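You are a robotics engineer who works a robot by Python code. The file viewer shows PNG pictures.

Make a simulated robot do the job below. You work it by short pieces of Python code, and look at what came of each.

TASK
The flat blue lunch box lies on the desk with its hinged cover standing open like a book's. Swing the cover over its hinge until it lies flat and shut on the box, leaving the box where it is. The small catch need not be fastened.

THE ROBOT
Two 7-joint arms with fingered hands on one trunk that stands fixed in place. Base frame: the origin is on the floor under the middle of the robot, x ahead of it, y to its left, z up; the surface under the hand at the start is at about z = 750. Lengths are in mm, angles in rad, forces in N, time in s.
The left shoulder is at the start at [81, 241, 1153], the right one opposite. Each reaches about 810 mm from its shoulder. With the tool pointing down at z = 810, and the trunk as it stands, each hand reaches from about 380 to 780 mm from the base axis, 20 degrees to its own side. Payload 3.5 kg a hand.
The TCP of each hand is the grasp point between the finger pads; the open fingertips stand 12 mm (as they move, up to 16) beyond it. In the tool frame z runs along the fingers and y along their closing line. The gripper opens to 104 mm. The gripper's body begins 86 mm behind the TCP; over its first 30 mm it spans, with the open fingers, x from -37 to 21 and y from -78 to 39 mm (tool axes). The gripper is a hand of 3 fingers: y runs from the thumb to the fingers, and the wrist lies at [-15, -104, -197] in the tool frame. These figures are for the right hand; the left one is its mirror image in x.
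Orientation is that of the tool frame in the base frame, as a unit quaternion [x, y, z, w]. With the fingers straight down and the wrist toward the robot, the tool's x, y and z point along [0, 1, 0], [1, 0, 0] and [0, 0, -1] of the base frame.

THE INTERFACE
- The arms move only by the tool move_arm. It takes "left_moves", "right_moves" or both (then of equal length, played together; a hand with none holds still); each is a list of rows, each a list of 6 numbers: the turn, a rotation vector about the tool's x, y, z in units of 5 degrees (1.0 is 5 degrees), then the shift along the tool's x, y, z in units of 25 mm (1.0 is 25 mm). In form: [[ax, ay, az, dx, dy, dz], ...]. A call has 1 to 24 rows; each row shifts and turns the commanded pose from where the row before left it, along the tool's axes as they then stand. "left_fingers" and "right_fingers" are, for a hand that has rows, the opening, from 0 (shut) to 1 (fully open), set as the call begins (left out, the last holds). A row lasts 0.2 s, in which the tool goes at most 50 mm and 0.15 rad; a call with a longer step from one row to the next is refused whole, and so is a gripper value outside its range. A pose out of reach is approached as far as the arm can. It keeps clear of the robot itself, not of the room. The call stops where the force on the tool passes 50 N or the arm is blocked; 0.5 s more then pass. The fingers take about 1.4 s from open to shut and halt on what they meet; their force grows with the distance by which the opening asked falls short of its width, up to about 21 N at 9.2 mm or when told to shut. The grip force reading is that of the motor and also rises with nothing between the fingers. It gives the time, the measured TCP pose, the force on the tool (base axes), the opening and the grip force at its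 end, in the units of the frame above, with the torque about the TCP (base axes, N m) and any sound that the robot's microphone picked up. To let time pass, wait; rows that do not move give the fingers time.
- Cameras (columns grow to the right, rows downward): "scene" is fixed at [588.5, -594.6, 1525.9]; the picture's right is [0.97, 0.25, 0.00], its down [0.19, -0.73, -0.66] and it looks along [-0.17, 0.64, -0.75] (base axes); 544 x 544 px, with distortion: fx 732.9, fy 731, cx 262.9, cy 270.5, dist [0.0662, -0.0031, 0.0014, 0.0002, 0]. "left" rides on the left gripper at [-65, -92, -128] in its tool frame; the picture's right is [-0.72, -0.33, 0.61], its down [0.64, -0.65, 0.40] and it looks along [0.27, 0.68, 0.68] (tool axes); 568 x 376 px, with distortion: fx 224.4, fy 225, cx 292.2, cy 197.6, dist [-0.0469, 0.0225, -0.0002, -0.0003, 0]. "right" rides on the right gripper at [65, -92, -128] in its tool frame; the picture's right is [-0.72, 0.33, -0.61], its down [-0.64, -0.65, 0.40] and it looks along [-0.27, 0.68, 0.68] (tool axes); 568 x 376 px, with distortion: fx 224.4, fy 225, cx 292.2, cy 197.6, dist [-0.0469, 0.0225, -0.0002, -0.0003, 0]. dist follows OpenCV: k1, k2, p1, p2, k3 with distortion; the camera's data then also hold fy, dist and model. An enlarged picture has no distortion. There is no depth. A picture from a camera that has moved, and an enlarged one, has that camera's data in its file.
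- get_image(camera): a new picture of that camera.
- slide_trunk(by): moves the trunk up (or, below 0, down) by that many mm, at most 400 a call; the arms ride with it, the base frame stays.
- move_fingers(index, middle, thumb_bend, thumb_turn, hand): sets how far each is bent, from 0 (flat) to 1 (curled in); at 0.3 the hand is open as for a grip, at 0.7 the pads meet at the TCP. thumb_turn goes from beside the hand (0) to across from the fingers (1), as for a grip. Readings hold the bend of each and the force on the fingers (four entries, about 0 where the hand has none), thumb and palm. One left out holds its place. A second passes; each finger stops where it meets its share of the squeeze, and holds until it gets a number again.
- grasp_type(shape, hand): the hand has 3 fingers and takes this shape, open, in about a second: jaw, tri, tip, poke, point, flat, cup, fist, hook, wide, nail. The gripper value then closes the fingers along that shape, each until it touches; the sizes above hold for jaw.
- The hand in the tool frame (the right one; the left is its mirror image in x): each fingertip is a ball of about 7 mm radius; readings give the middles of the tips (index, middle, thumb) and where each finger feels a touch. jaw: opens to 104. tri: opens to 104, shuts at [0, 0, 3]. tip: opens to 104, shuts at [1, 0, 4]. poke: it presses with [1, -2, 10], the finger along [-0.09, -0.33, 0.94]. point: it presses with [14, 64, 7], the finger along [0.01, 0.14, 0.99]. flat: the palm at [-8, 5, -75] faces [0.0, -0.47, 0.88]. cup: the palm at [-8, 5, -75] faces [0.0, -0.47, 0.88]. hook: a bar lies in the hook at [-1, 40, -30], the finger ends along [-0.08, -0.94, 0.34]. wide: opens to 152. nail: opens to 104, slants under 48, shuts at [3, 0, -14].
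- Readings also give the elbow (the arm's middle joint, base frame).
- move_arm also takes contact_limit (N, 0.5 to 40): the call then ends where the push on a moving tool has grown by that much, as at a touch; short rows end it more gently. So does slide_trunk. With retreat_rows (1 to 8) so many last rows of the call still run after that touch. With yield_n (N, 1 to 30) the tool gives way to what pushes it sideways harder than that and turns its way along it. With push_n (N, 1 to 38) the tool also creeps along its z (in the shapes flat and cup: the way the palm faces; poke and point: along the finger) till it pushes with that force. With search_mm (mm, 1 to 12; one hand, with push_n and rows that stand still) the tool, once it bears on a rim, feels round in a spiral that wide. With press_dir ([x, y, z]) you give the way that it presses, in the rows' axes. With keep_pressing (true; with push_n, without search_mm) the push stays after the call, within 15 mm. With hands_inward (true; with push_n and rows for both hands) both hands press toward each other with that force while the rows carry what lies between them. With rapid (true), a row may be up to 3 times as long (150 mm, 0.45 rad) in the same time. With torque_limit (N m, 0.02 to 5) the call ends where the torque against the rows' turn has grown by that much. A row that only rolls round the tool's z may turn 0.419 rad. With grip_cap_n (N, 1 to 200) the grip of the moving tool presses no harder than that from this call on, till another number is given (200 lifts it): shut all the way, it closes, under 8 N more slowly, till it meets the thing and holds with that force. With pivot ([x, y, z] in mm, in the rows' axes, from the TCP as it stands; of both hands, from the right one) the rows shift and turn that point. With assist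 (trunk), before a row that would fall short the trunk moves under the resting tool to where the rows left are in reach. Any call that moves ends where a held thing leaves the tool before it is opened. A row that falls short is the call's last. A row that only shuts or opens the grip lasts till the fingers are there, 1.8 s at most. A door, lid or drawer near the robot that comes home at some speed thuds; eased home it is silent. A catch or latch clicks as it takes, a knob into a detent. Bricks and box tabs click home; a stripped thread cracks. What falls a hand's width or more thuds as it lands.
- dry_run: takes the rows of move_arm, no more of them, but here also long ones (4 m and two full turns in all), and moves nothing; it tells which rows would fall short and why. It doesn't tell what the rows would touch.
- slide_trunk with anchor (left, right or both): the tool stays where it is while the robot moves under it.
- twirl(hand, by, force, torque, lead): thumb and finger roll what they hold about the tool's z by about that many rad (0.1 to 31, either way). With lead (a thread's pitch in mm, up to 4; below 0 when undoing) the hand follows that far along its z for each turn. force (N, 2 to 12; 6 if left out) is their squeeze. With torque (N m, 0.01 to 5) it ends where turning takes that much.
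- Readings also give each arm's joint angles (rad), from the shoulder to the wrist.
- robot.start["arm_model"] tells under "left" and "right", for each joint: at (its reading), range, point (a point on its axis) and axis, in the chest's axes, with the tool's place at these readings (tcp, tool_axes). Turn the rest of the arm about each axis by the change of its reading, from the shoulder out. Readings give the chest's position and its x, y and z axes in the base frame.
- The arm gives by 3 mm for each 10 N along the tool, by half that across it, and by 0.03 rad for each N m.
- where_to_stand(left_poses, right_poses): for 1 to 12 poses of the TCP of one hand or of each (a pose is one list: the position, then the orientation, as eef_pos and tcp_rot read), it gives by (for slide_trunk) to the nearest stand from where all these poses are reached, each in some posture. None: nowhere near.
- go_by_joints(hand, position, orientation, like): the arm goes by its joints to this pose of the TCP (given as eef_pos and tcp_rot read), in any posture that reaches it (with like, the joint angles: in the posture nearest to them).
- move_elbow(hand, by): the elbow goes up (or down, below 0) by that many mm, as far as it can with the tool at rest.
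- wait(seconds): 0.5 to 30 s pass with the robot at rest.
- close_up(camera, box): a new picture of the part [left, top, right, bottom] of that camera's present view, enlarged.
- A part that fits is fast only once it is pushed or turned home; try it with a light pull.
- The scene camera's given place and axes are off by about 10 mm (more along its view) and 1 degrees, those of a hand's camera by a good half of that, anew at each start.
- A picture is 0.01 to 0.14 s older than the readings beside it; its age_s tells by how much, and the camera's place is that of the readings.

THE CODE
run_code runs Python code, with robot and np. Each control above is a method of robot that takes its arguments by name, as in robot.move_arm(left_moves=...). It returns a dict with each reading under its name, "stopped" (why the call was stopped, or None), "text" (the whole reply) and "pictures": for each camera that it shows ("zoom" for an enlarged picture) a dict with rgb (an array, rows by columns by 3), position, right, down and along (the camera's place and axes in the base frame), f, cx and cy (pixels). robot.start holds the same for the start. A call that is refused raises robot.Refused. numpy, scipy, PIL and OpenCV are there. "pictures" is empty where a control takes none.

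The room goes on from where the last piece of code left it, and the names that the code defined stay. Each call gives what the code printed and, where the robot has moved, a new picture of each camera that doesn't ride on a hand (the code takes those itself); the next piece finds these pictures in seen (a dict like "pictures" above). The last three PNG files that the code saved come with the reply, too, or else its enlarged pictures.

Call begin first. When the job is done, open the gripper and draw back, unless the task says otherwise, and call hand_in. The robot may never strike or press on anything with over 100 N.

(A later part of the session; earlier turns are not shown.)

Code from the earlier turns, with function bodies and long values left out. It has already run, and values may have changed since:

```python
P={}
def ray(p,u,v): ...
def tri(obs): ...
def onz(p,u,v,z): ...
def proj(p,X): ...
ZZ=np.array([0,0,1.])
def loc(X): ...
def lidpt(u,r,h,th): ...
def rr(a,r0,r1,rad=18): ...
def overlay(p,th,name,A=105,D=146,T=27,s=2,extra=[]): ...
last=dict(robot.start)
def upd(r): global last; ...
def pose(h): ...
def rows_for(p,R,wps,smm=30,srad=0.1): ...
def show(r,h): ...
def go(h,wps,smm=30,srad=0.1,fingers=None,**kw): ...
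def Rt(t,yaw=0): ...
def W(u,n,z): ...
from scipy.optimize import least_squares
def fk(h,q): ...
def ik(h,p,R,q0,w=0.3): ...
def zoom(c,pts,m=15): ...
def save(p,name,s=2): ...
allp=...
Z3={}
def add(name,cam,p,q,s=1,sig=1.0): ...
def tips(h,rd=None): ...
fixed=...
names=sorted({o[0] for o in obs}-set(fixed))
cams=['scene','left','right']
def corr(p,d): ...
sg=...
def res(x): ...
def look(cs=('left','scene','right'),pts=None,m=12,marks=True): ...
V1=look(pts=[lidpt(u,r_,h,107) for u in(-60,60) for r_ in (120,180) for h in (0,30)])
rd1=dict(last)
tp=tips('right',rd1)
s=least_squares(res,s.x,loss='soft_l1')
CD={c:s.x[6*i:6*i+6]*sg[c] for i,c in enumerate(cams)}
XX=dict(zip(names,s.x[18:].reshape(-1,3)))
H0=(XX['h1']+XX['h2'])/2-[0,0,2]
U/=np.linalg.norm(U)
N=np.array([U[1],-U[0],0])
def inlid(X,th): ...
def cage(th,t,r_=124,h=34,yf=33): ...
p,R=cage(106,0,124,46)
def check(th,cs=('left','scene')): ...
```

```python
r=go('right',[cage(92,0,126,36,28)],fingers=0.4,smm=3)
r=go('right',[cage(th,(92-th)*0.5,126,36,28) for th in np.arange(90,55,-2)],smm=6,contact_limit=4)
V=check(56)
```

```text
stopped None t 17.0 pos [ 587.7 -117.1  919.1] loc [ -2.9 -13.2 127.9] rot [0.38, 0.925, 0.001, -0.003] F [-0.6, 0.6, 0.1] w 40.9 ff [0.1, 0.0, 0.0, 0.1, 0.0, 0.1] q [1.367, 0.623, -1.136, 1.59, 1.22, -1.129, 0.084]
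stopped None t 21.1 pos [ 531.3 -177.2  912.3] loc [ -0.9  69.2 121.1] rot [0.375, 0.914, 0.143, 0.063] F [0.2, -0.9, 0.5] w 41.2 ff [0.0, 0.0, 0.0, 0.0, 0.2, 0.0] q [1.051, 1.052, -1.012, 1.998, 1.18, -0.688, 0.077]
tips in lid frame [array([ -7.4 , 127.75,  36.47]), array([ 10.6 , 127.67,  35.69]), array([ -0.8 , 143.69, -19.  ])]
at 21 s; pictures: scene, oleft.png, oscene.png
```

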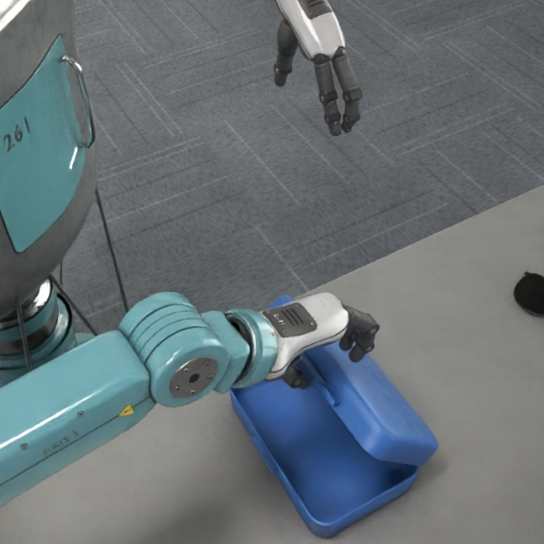

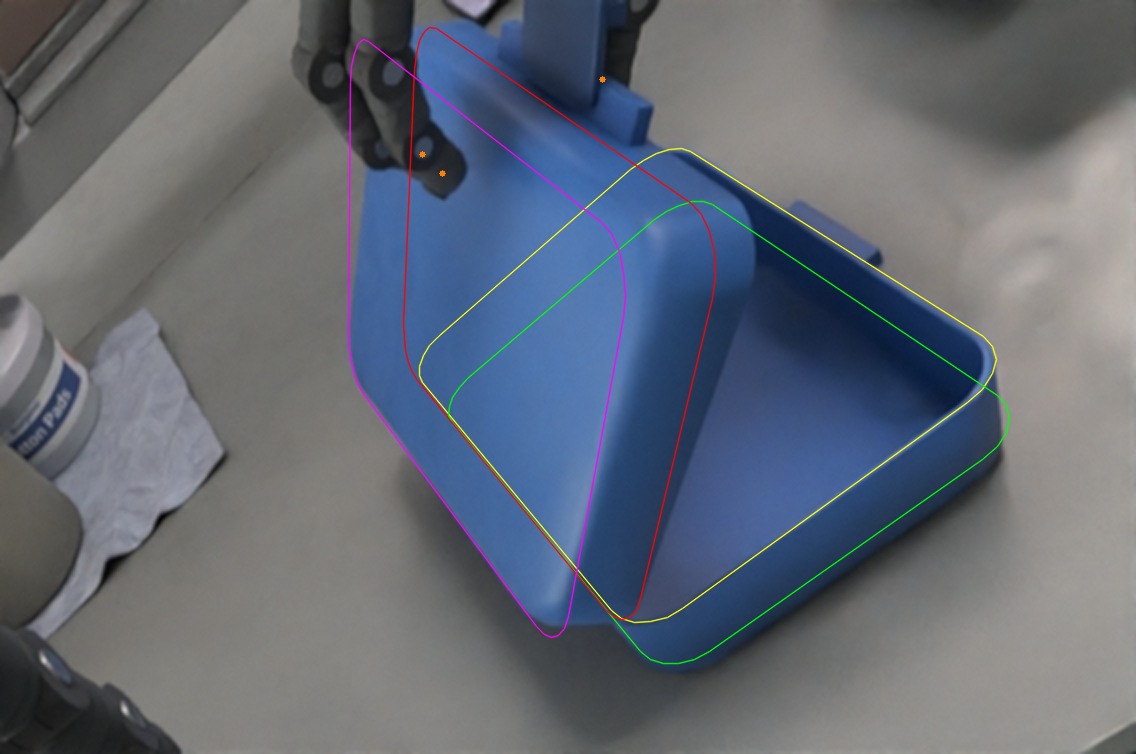

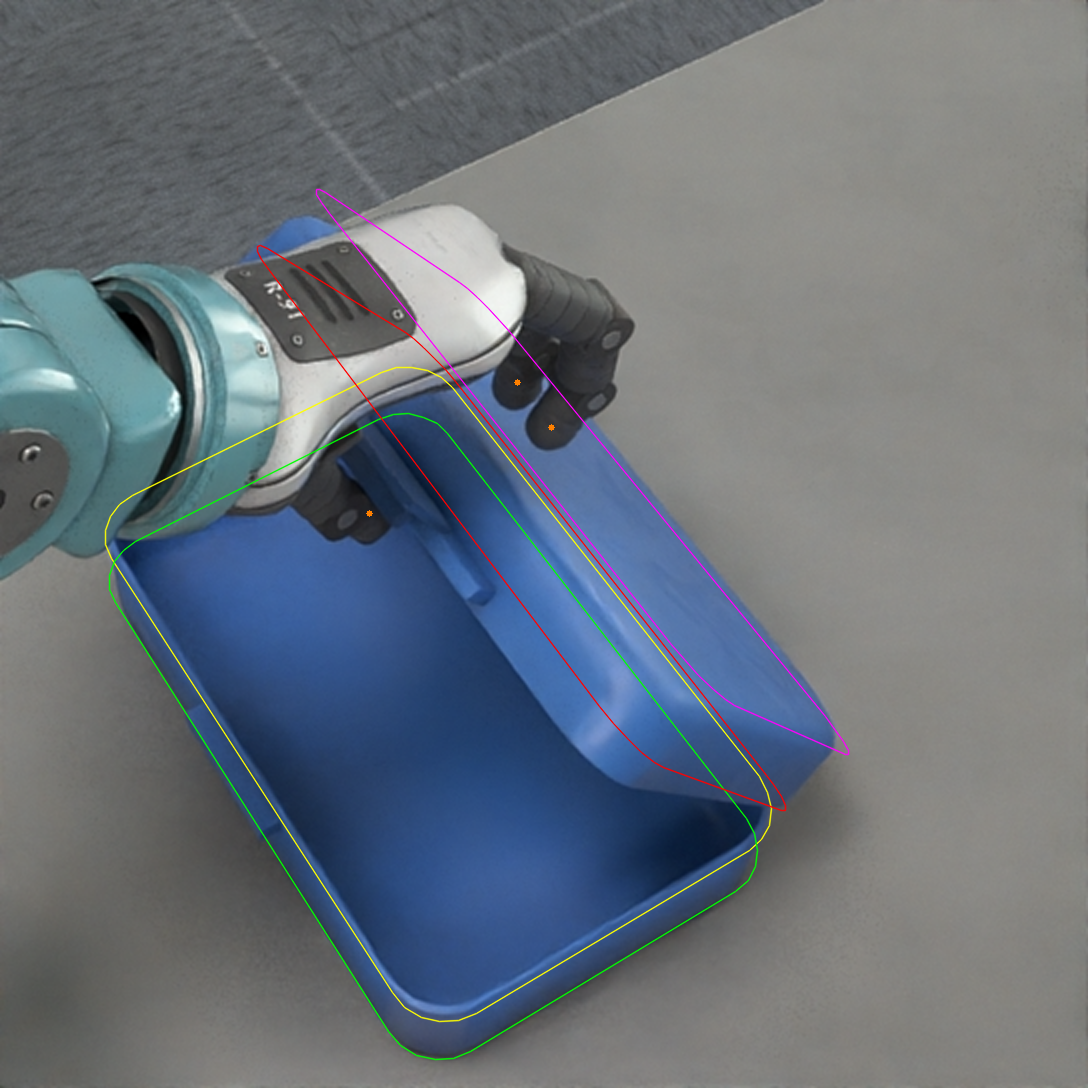

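```python
V=check(50,cs=('scene',))
pr=robot.get_image(camera='right')['pictures']['right']
tp=tips('right')
pz=zoom('right',[tp[2],tp[0],lidpt(-50,140,0,50),lidpt(0,178,12,50)],30); save(pz,'zr.png')
pl=zoom('left',[tp[2],tp[0],lidpt(-50,140,0,50),lidpt(0,178,12,50)],15); save(pl,'zl.png')
print([l for l in r['text'].split('\n') if l.startswith('right')])
```

```text
tips in lid frame [array([ -7.4 , 123.23,  49.62]), array([ 10.6 , 123.24,  48.84]), array([ -0.8 , 144.89,  -3.87])]
['right_eef_pos: [531.3, -177.2, 912.3]', 'right_tcp_rot: [0.375, 0.914, 0.143, 0.063]', 'right_ft_force: [0.2, -0.9, 0.5]', 'right_wrist_torque: [0.01, 0.03, -0.02]', 'right_gripper_width: 41.2', 'right_grasp_force: 0.2', 'right_shape: jaw', 'right_bend: [0.54, 0.54, 0.55, 1.0]', 'right_finger forces: [0.0, 0.0, 0.0, 0.0, 0.2, 0.0]', 'right_fingertips: [[6.5, 28.3, 3.6], [-11.5, 27.6, 4.1], [-0.1, -29.4, 3.7]]', 'right_joint angles: [1.051, 1.052, -1.012, 1.998, 1.18, -0.688, 0.077]', 'right_elbow: [221.7, -491.0, 1057.7]', "right joints allow a turn about the tool's z of: [2.618, -3.142]"]
at 21 s; pictures: oscene.png, zr.png, zl.png
```

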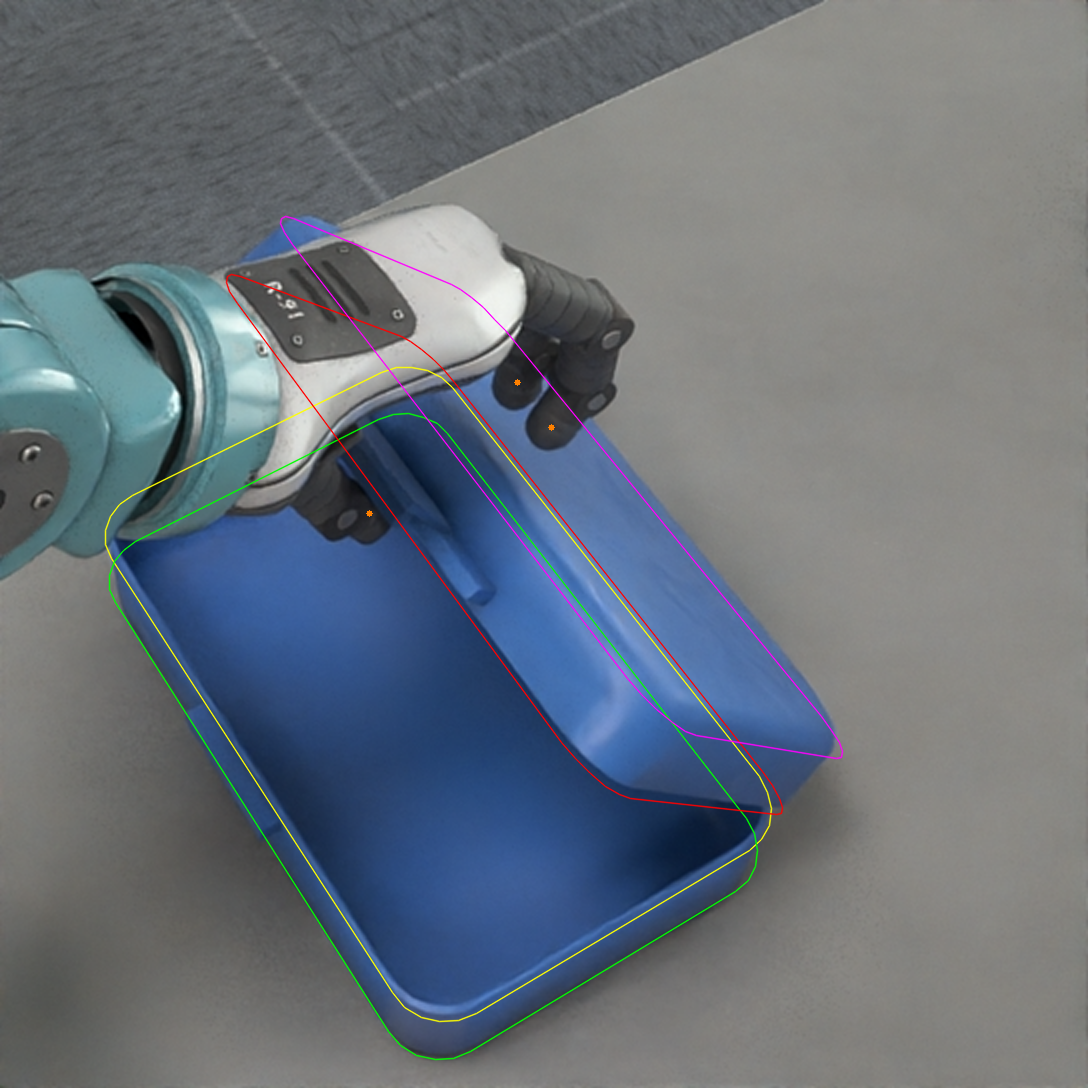

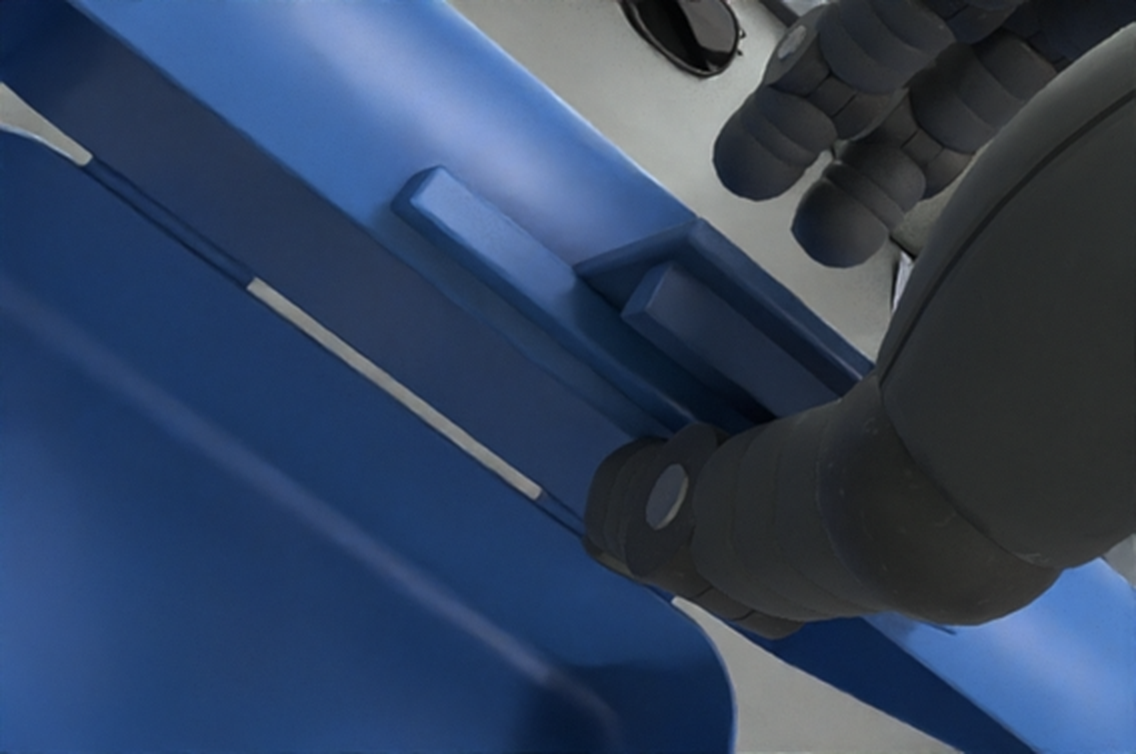

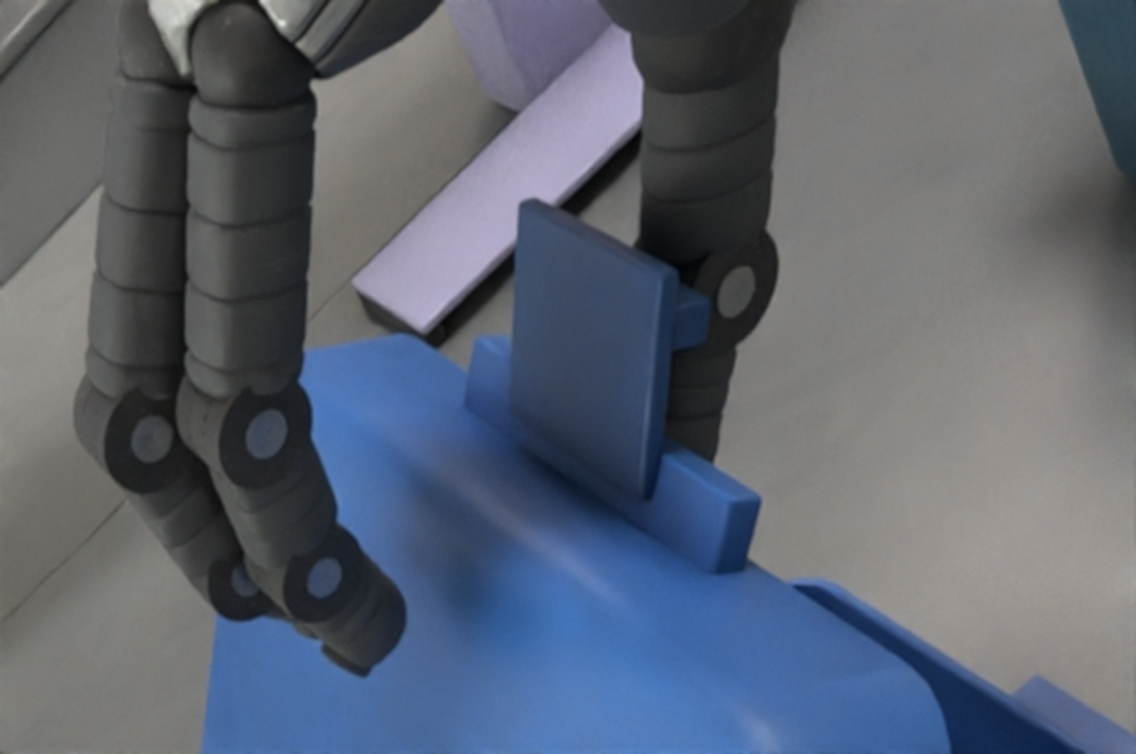

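```python
pc=corr(P['right'],CD['right'])
for zt in (810,830,850): print(zt,[loc(onz(pc,u/2,v/2,zt)) for u,v in [(388,585),(505,552),(550,730)]])
print('foot',loc(onz(pc,368/2,600/2,750)))
def thumbpose(th,t,r_,h):
    R=Rt(t); return lidpt(0,r_,h,th)-R.apply([0,-29.4,3.7]),R
print(inlid(tips('right')[2],51))
ths=np.arange(50,24,-2.0)
wps=[thumbpose(th,np.interp(th,[25,51],[36,18]),np.interp(th,[25,51],[152,145]),-6) for th in ths]
r=go('right',wps,smm=6,contact_limit=4)
V=check(26)
pl=robot.get_image(camera='left')['pictures']['left']; save(pl,'left.png')
```

```text
810 [array([ 84.9, 261.9,  18.8]), array([216.8, 262.6,  18.8]), array([219.3, 449.2,  18.8])]
830 [array([ 78.7, 262.3,  38.8]), array([205.1, 263. ,  38.8]), array([207.5, 441.9,  38.8])]
850 [array([ 72.6, 262.8,  58.8]), array([193.3, 263.5,  58.8]), array([195.7, 434.4,  58.8])]
foot [ 81.4 269.4 -41.2]
[ -0.8 144.8  -6.4]
stopped None t 24.2 pos [ 498.6 -210.4  871.6] loc [ -1.  115.8  80.4] rot [0.361, 0.882, 0.282, 0.113] F [-0.5, 0.3, -0.4] w 41.5 ff [0.1, 0.0, 0.0, 0.1, 0.3, 0.0] q [0.609, 1.23, -0.883, 2.004, 1.97, -0.119, -0.888]
tips in lid frame [array([ -7.4 , 122.64,  44.55]), array([ 10.6 , 122.43,  43.65]), array([ -0.9 , 150.2 ,  -6.17])]
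at 24 s; pictures: scene, oleft.png, oscene.png, left.png
```

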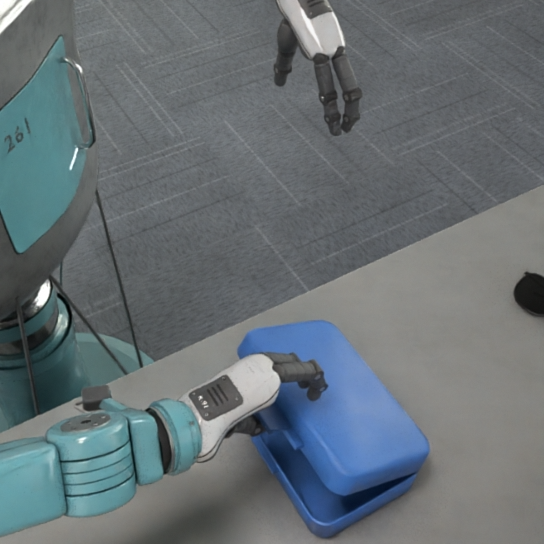

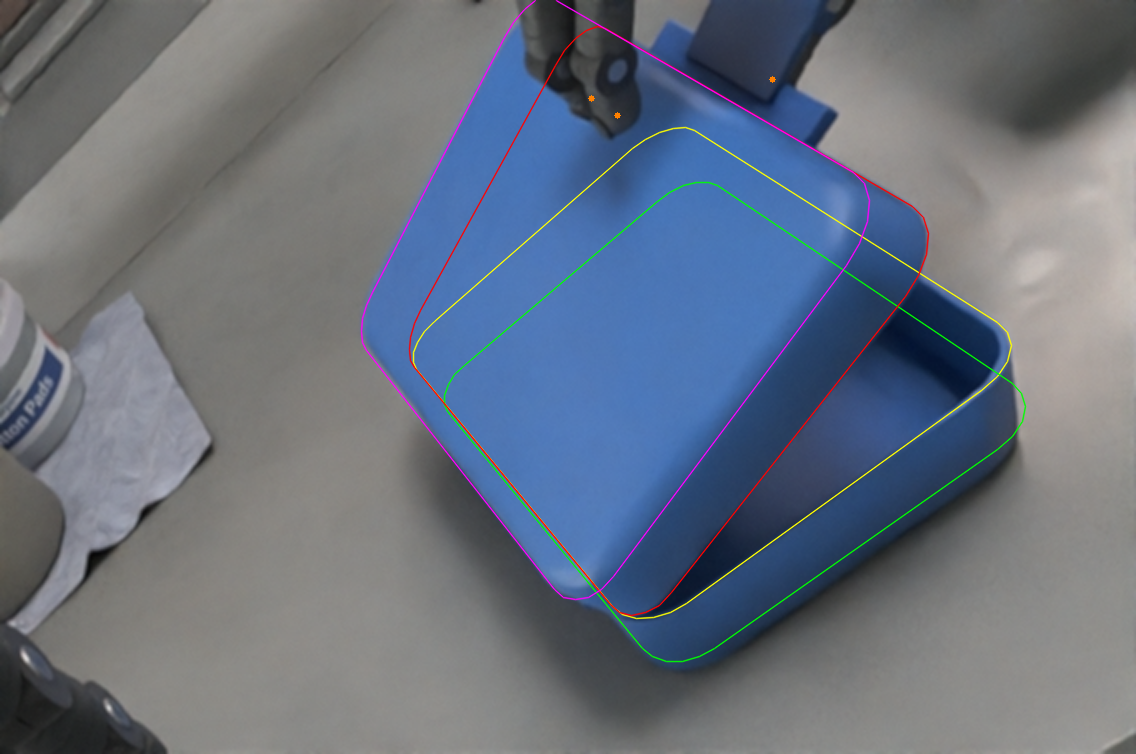

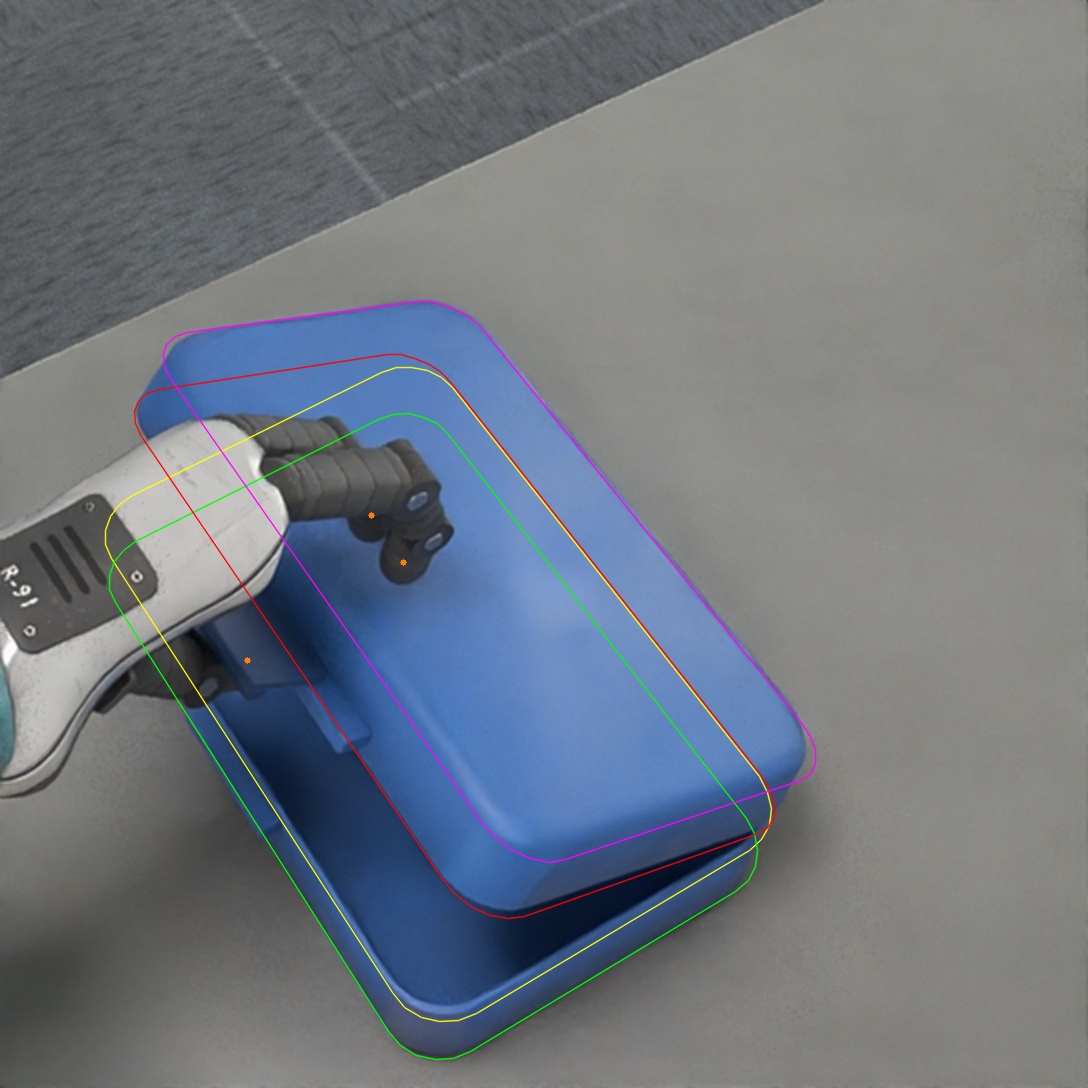

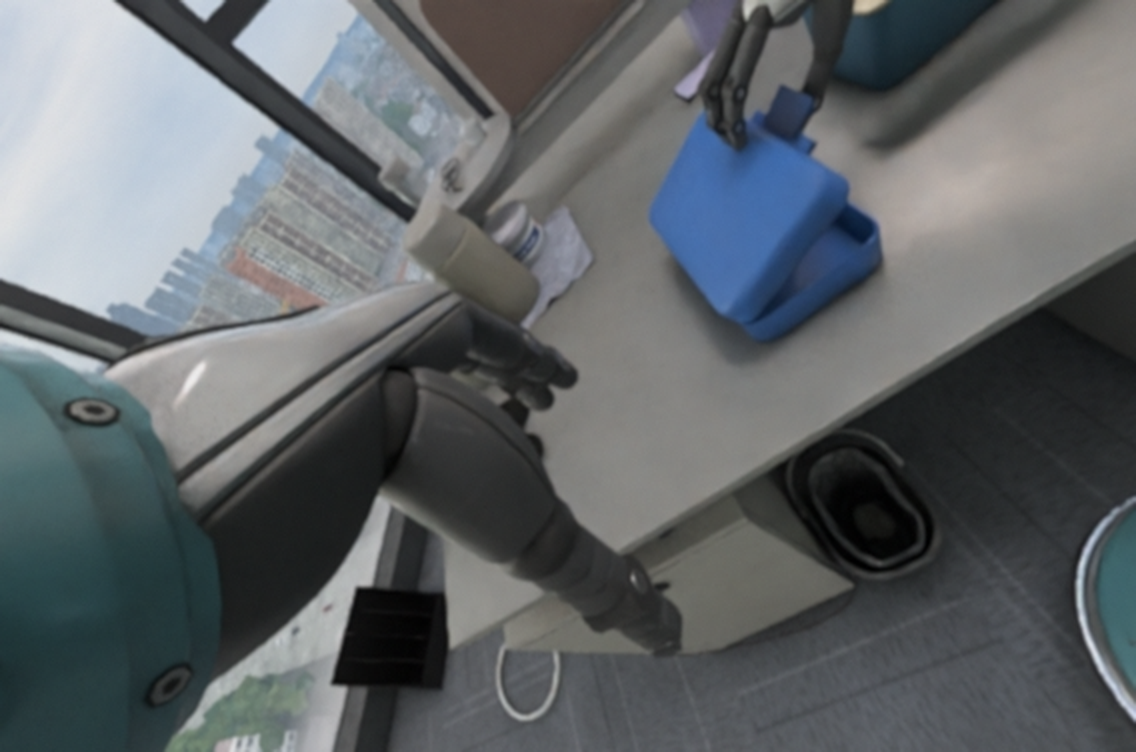

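```python
ths=np.arange(24.5,9,-1.5)
wps=[thumbpose(th,np.interp(th,[10,26],[40,35]),np.interp(th,[10,26],[157,151]),-6) for th in ths]
r=go('right',wps,smm=6,contact_limit=3)
V=check(10,cs=('scene',))
def detail(th):
    tp=tips('right')
    pz=zoom('right',[tp[2],tp[0],lidpt(-70,140,-15,0),lidpt(-50,140,0,th),lidpt(0,178,12,th)],15); save(pz,'zr.png')
    pl=zoom('left',[tp[2],tp[0],lidpt(-105,140,-20,0),lidpt(-105,60,-20,0),lidpt(0,190,12,th)],12); save(pl,'zl.png')
detail(10)
```

```text
stopped None t 26.9 pos [ 484.4 -226.7  834.4] loc [  0.4 137.4  43.2] rot [0.355, 0.871, 0.315, 0.129] F [-0.2, 0.3, -0.8] w 41.6 ff [0.2, 0.1, 0.0, 0.1, 0.5, 0.1] q [0.113, 0.997, -0.353, 1.899, 2.194, -0.33, -1.37]
  >> right_touch: [-, -, [-0.6, -27.4, -11.4]]
tips in lid frame [array([ -6.2 , 121.84,  37.92]), array([ 11.8 , 121.89,  37.1 ]), array([  0.5 , 158.94,  -6.19])]
at 27 s; pictures: scene, oscene.png, zr.png, zl.png
```

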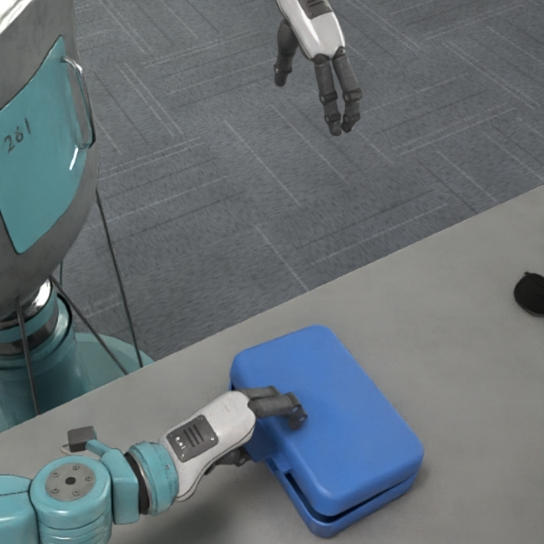

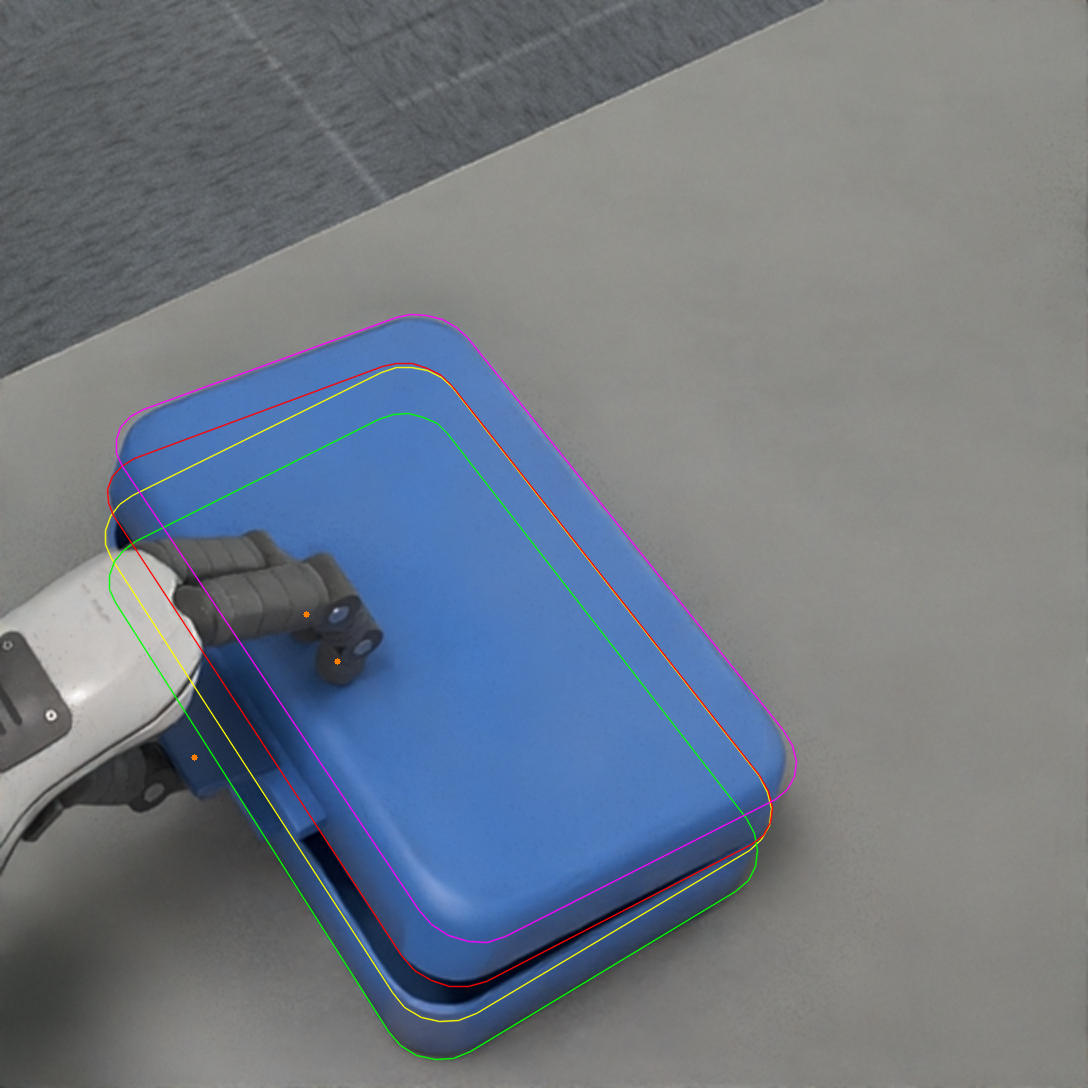

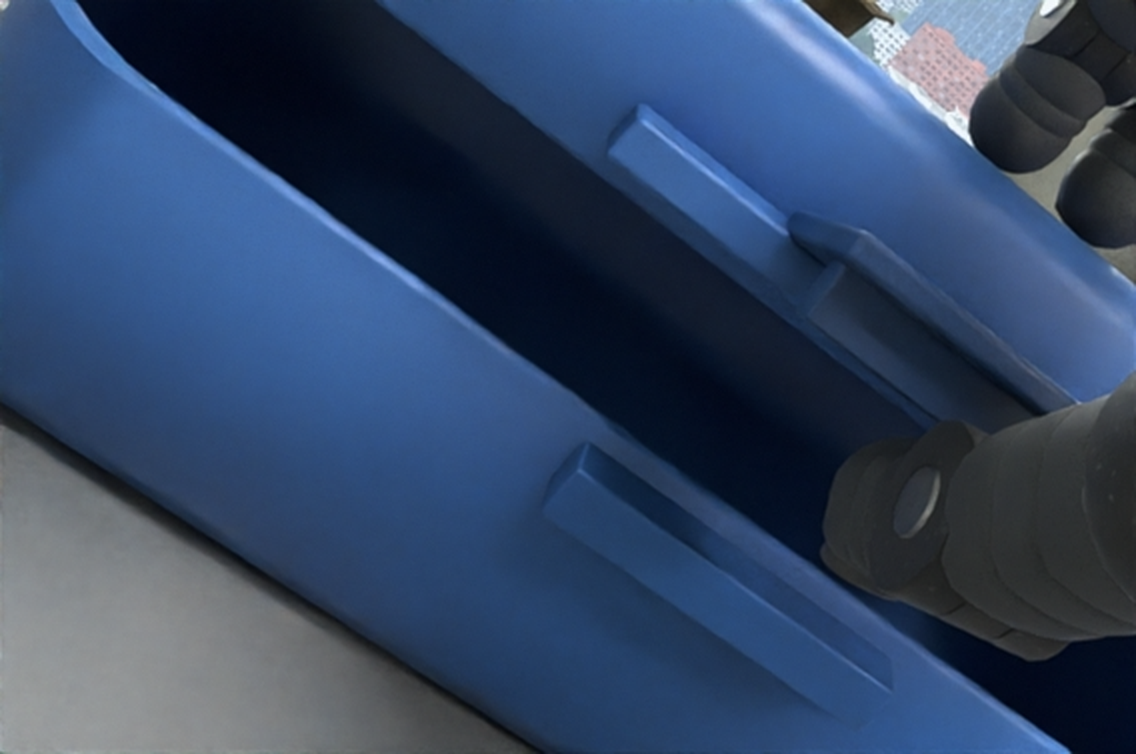

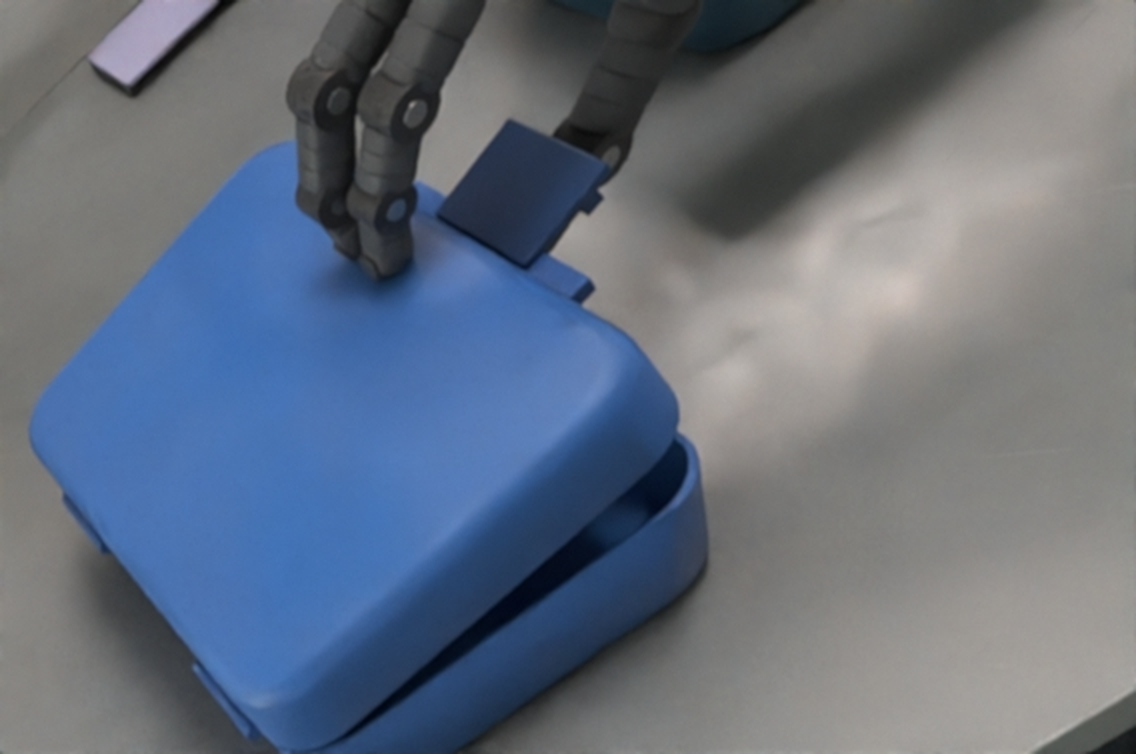

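```python
ths=np.arange(9,-0.6,-0.75)
wps=[thumbpose(th,40,np.interp(th,[4,10],[163,159]),-6) for th in ths]
r=go('right',wps,smm=6,contact_limit=3)
V=check(0,cs=('scene',)); detail(0)
```

```text
stopped stopped in row 12 (right hand): the force on the tool changed by as much as was asked; the commanded pose now lies on the row's line, as far along as the tool got t 29.7 pos [ 480.6 -228.7  813.4] loc [ -1.  141.5  22.2] rot [0.352, 0.868, 0.325, 0.131] F [-0.8, -0.3, 1.1] w 44.0 ff [3.4, 5.0, 0.1, 0.1, 6.9, 0.1] q [0.058, 0.901, -0.281, 1.836, 2.21, -0.41, -1.475]
  >> right_touch: [[6.7, 25.0, 8.2], [-13.4, 30.4, 12.9], [-0.1, -27.1, -5.8]]
  >> heard: thud
tips in lid frame [array([ -7.6, 117.8,  38. ]), array([  9.5, 115. ,  39.2]), array([ -0.7, 161.3,   0.1])]
at 30 s; pictures: scene, oscene.png, zr.png, zl.png
```

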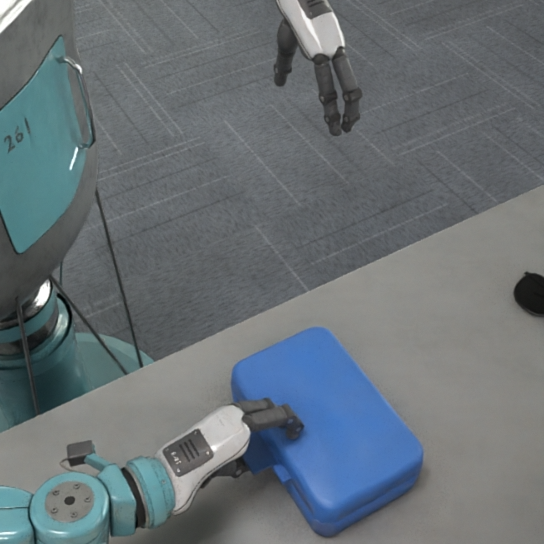

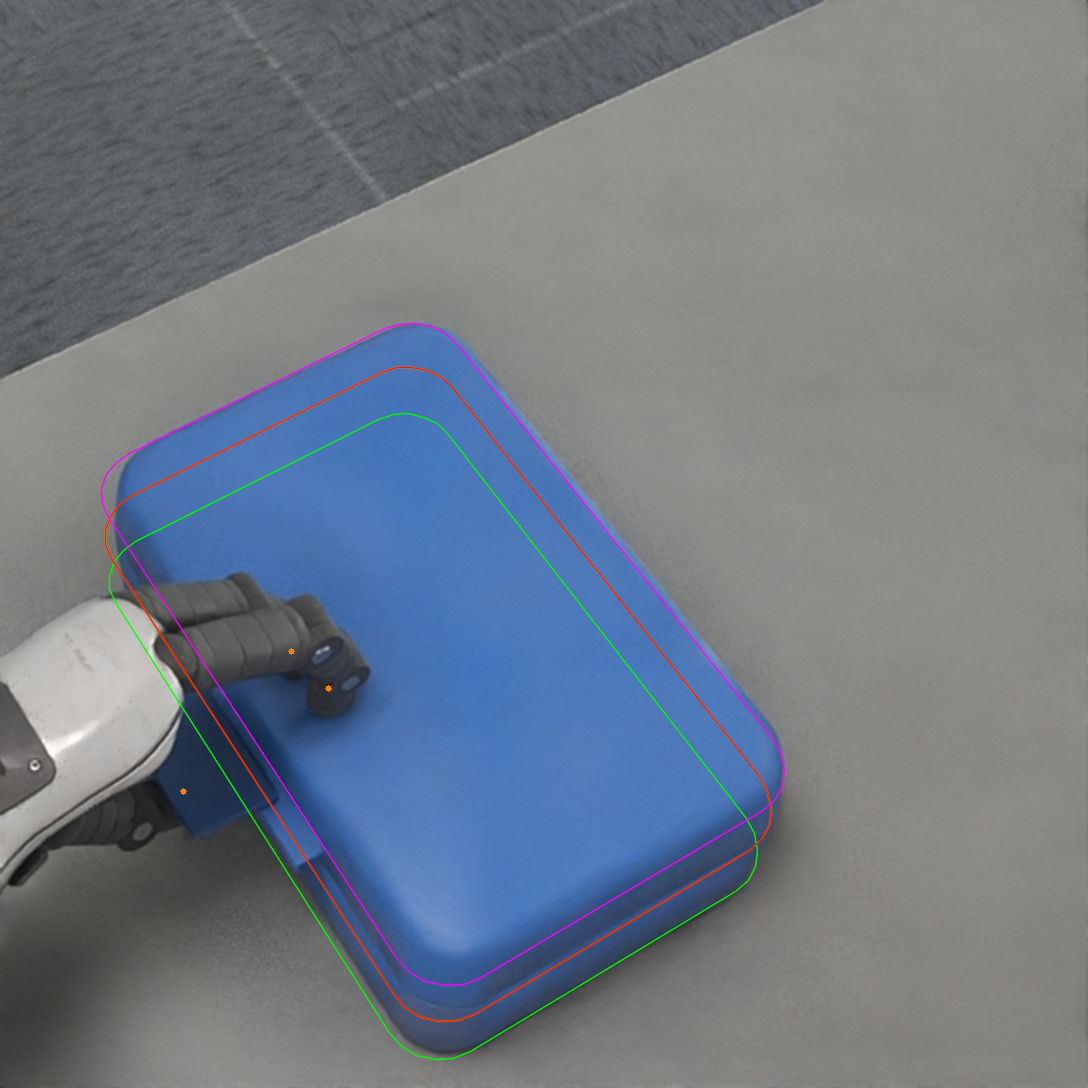

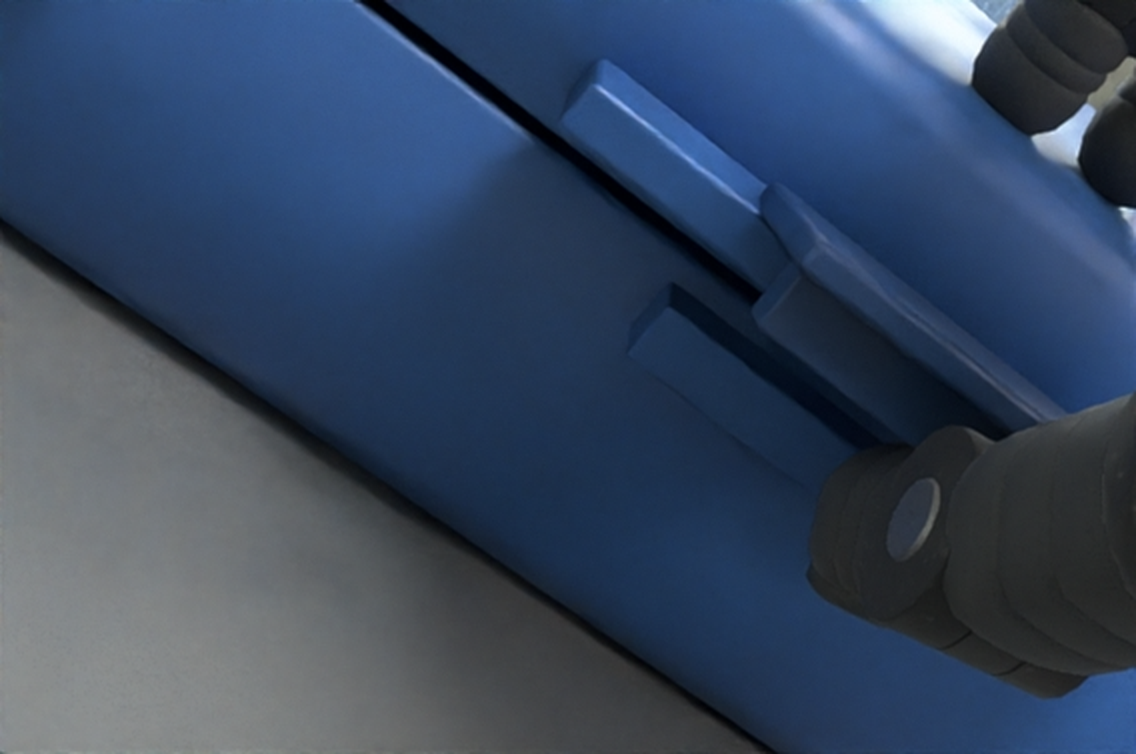

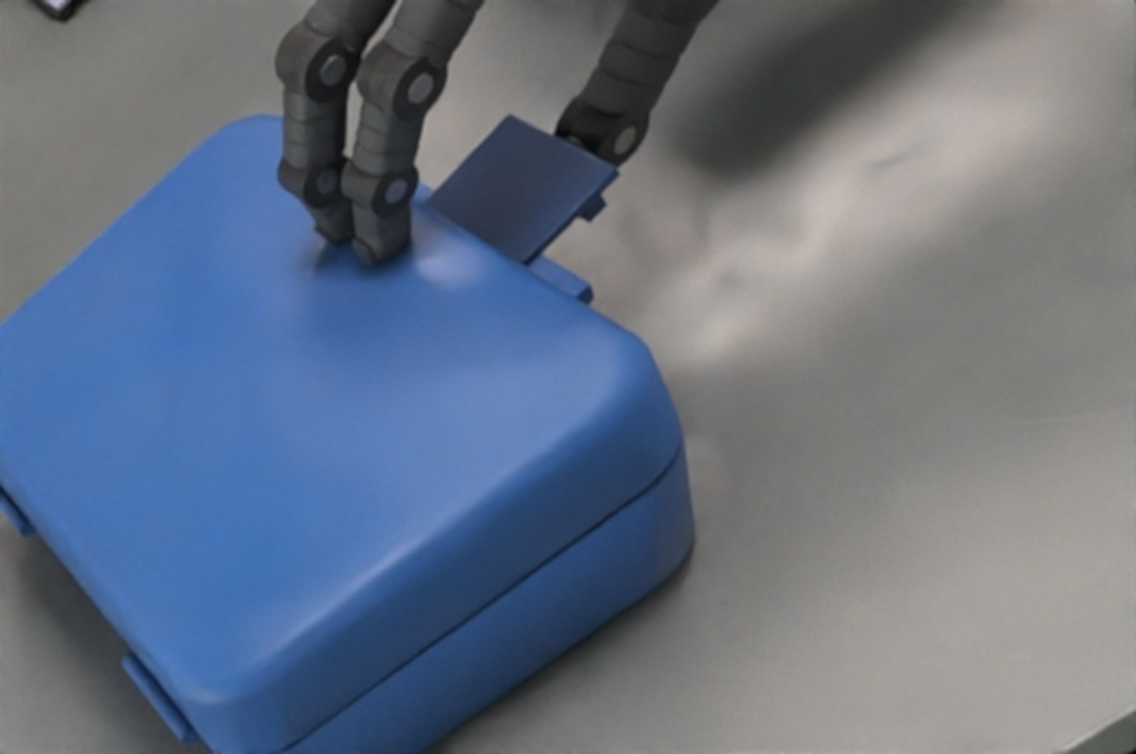

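```python
r=upd(robot.move_arm(right_moves=[[0]*6]*4,right_fingers=0.7)); show(r,'right')
print([loc(x) for x in tips('right')])
p,R=pose('right')
r=go('right',[(p+N*30+ZZ*3,R)],smm=5,contact_limit=3)
print([loc(x) for x in tips('right')])
V=check(0,cs=('scene',)); detail(0)
```

```text
stopped None t 31.7 pos [ 481.9 -228.7  813.2] loc [ -0.  140.6  22. ] rot [0.353, 0.869, 0.322, 0.13] F [0.0, 0.0, -0.2] w 73.7 ff [0.0, 0.0, 0.0, 0.1, 0.0, 0.1] q [0.065, 0.911, -0.291, 1.838, 2.204, -0.401, -1.461]
[array([ -6.5, 104.8,  47.9]), array([ 10.1, 106.1,  47. ]), array([  1.1, 173.1,  -9.6])]
stopped None t 33.5 pos [ 459.7 -249.6  818.3] loc [ -1.2 171.1  27.1] rot [0.354, 0.869, 0.321, 0.131] F [-0.9, -0.5, 1.1] w 73.7 ff [0.0, 0.0, 0.0, 0.0, 0.1, 0.0] q [-0.082, 0.925, -0.147, 1.878, 2.255, -0.454, -1.513]
[array([ -7.6, 135.2,  52.9]), array([  9. , 136.5,  52.1]), array([ -0.1, 203.6,  -4.4])]
tips in lid frame [array([ -7.6, 135.2,  52.9]), array([  9. , 136.5,  52.1]), array([ -0.1, 203.6,  -4.4])]
at 34 s; pictures: scene, oscene.png, zr.png, zl.png
```

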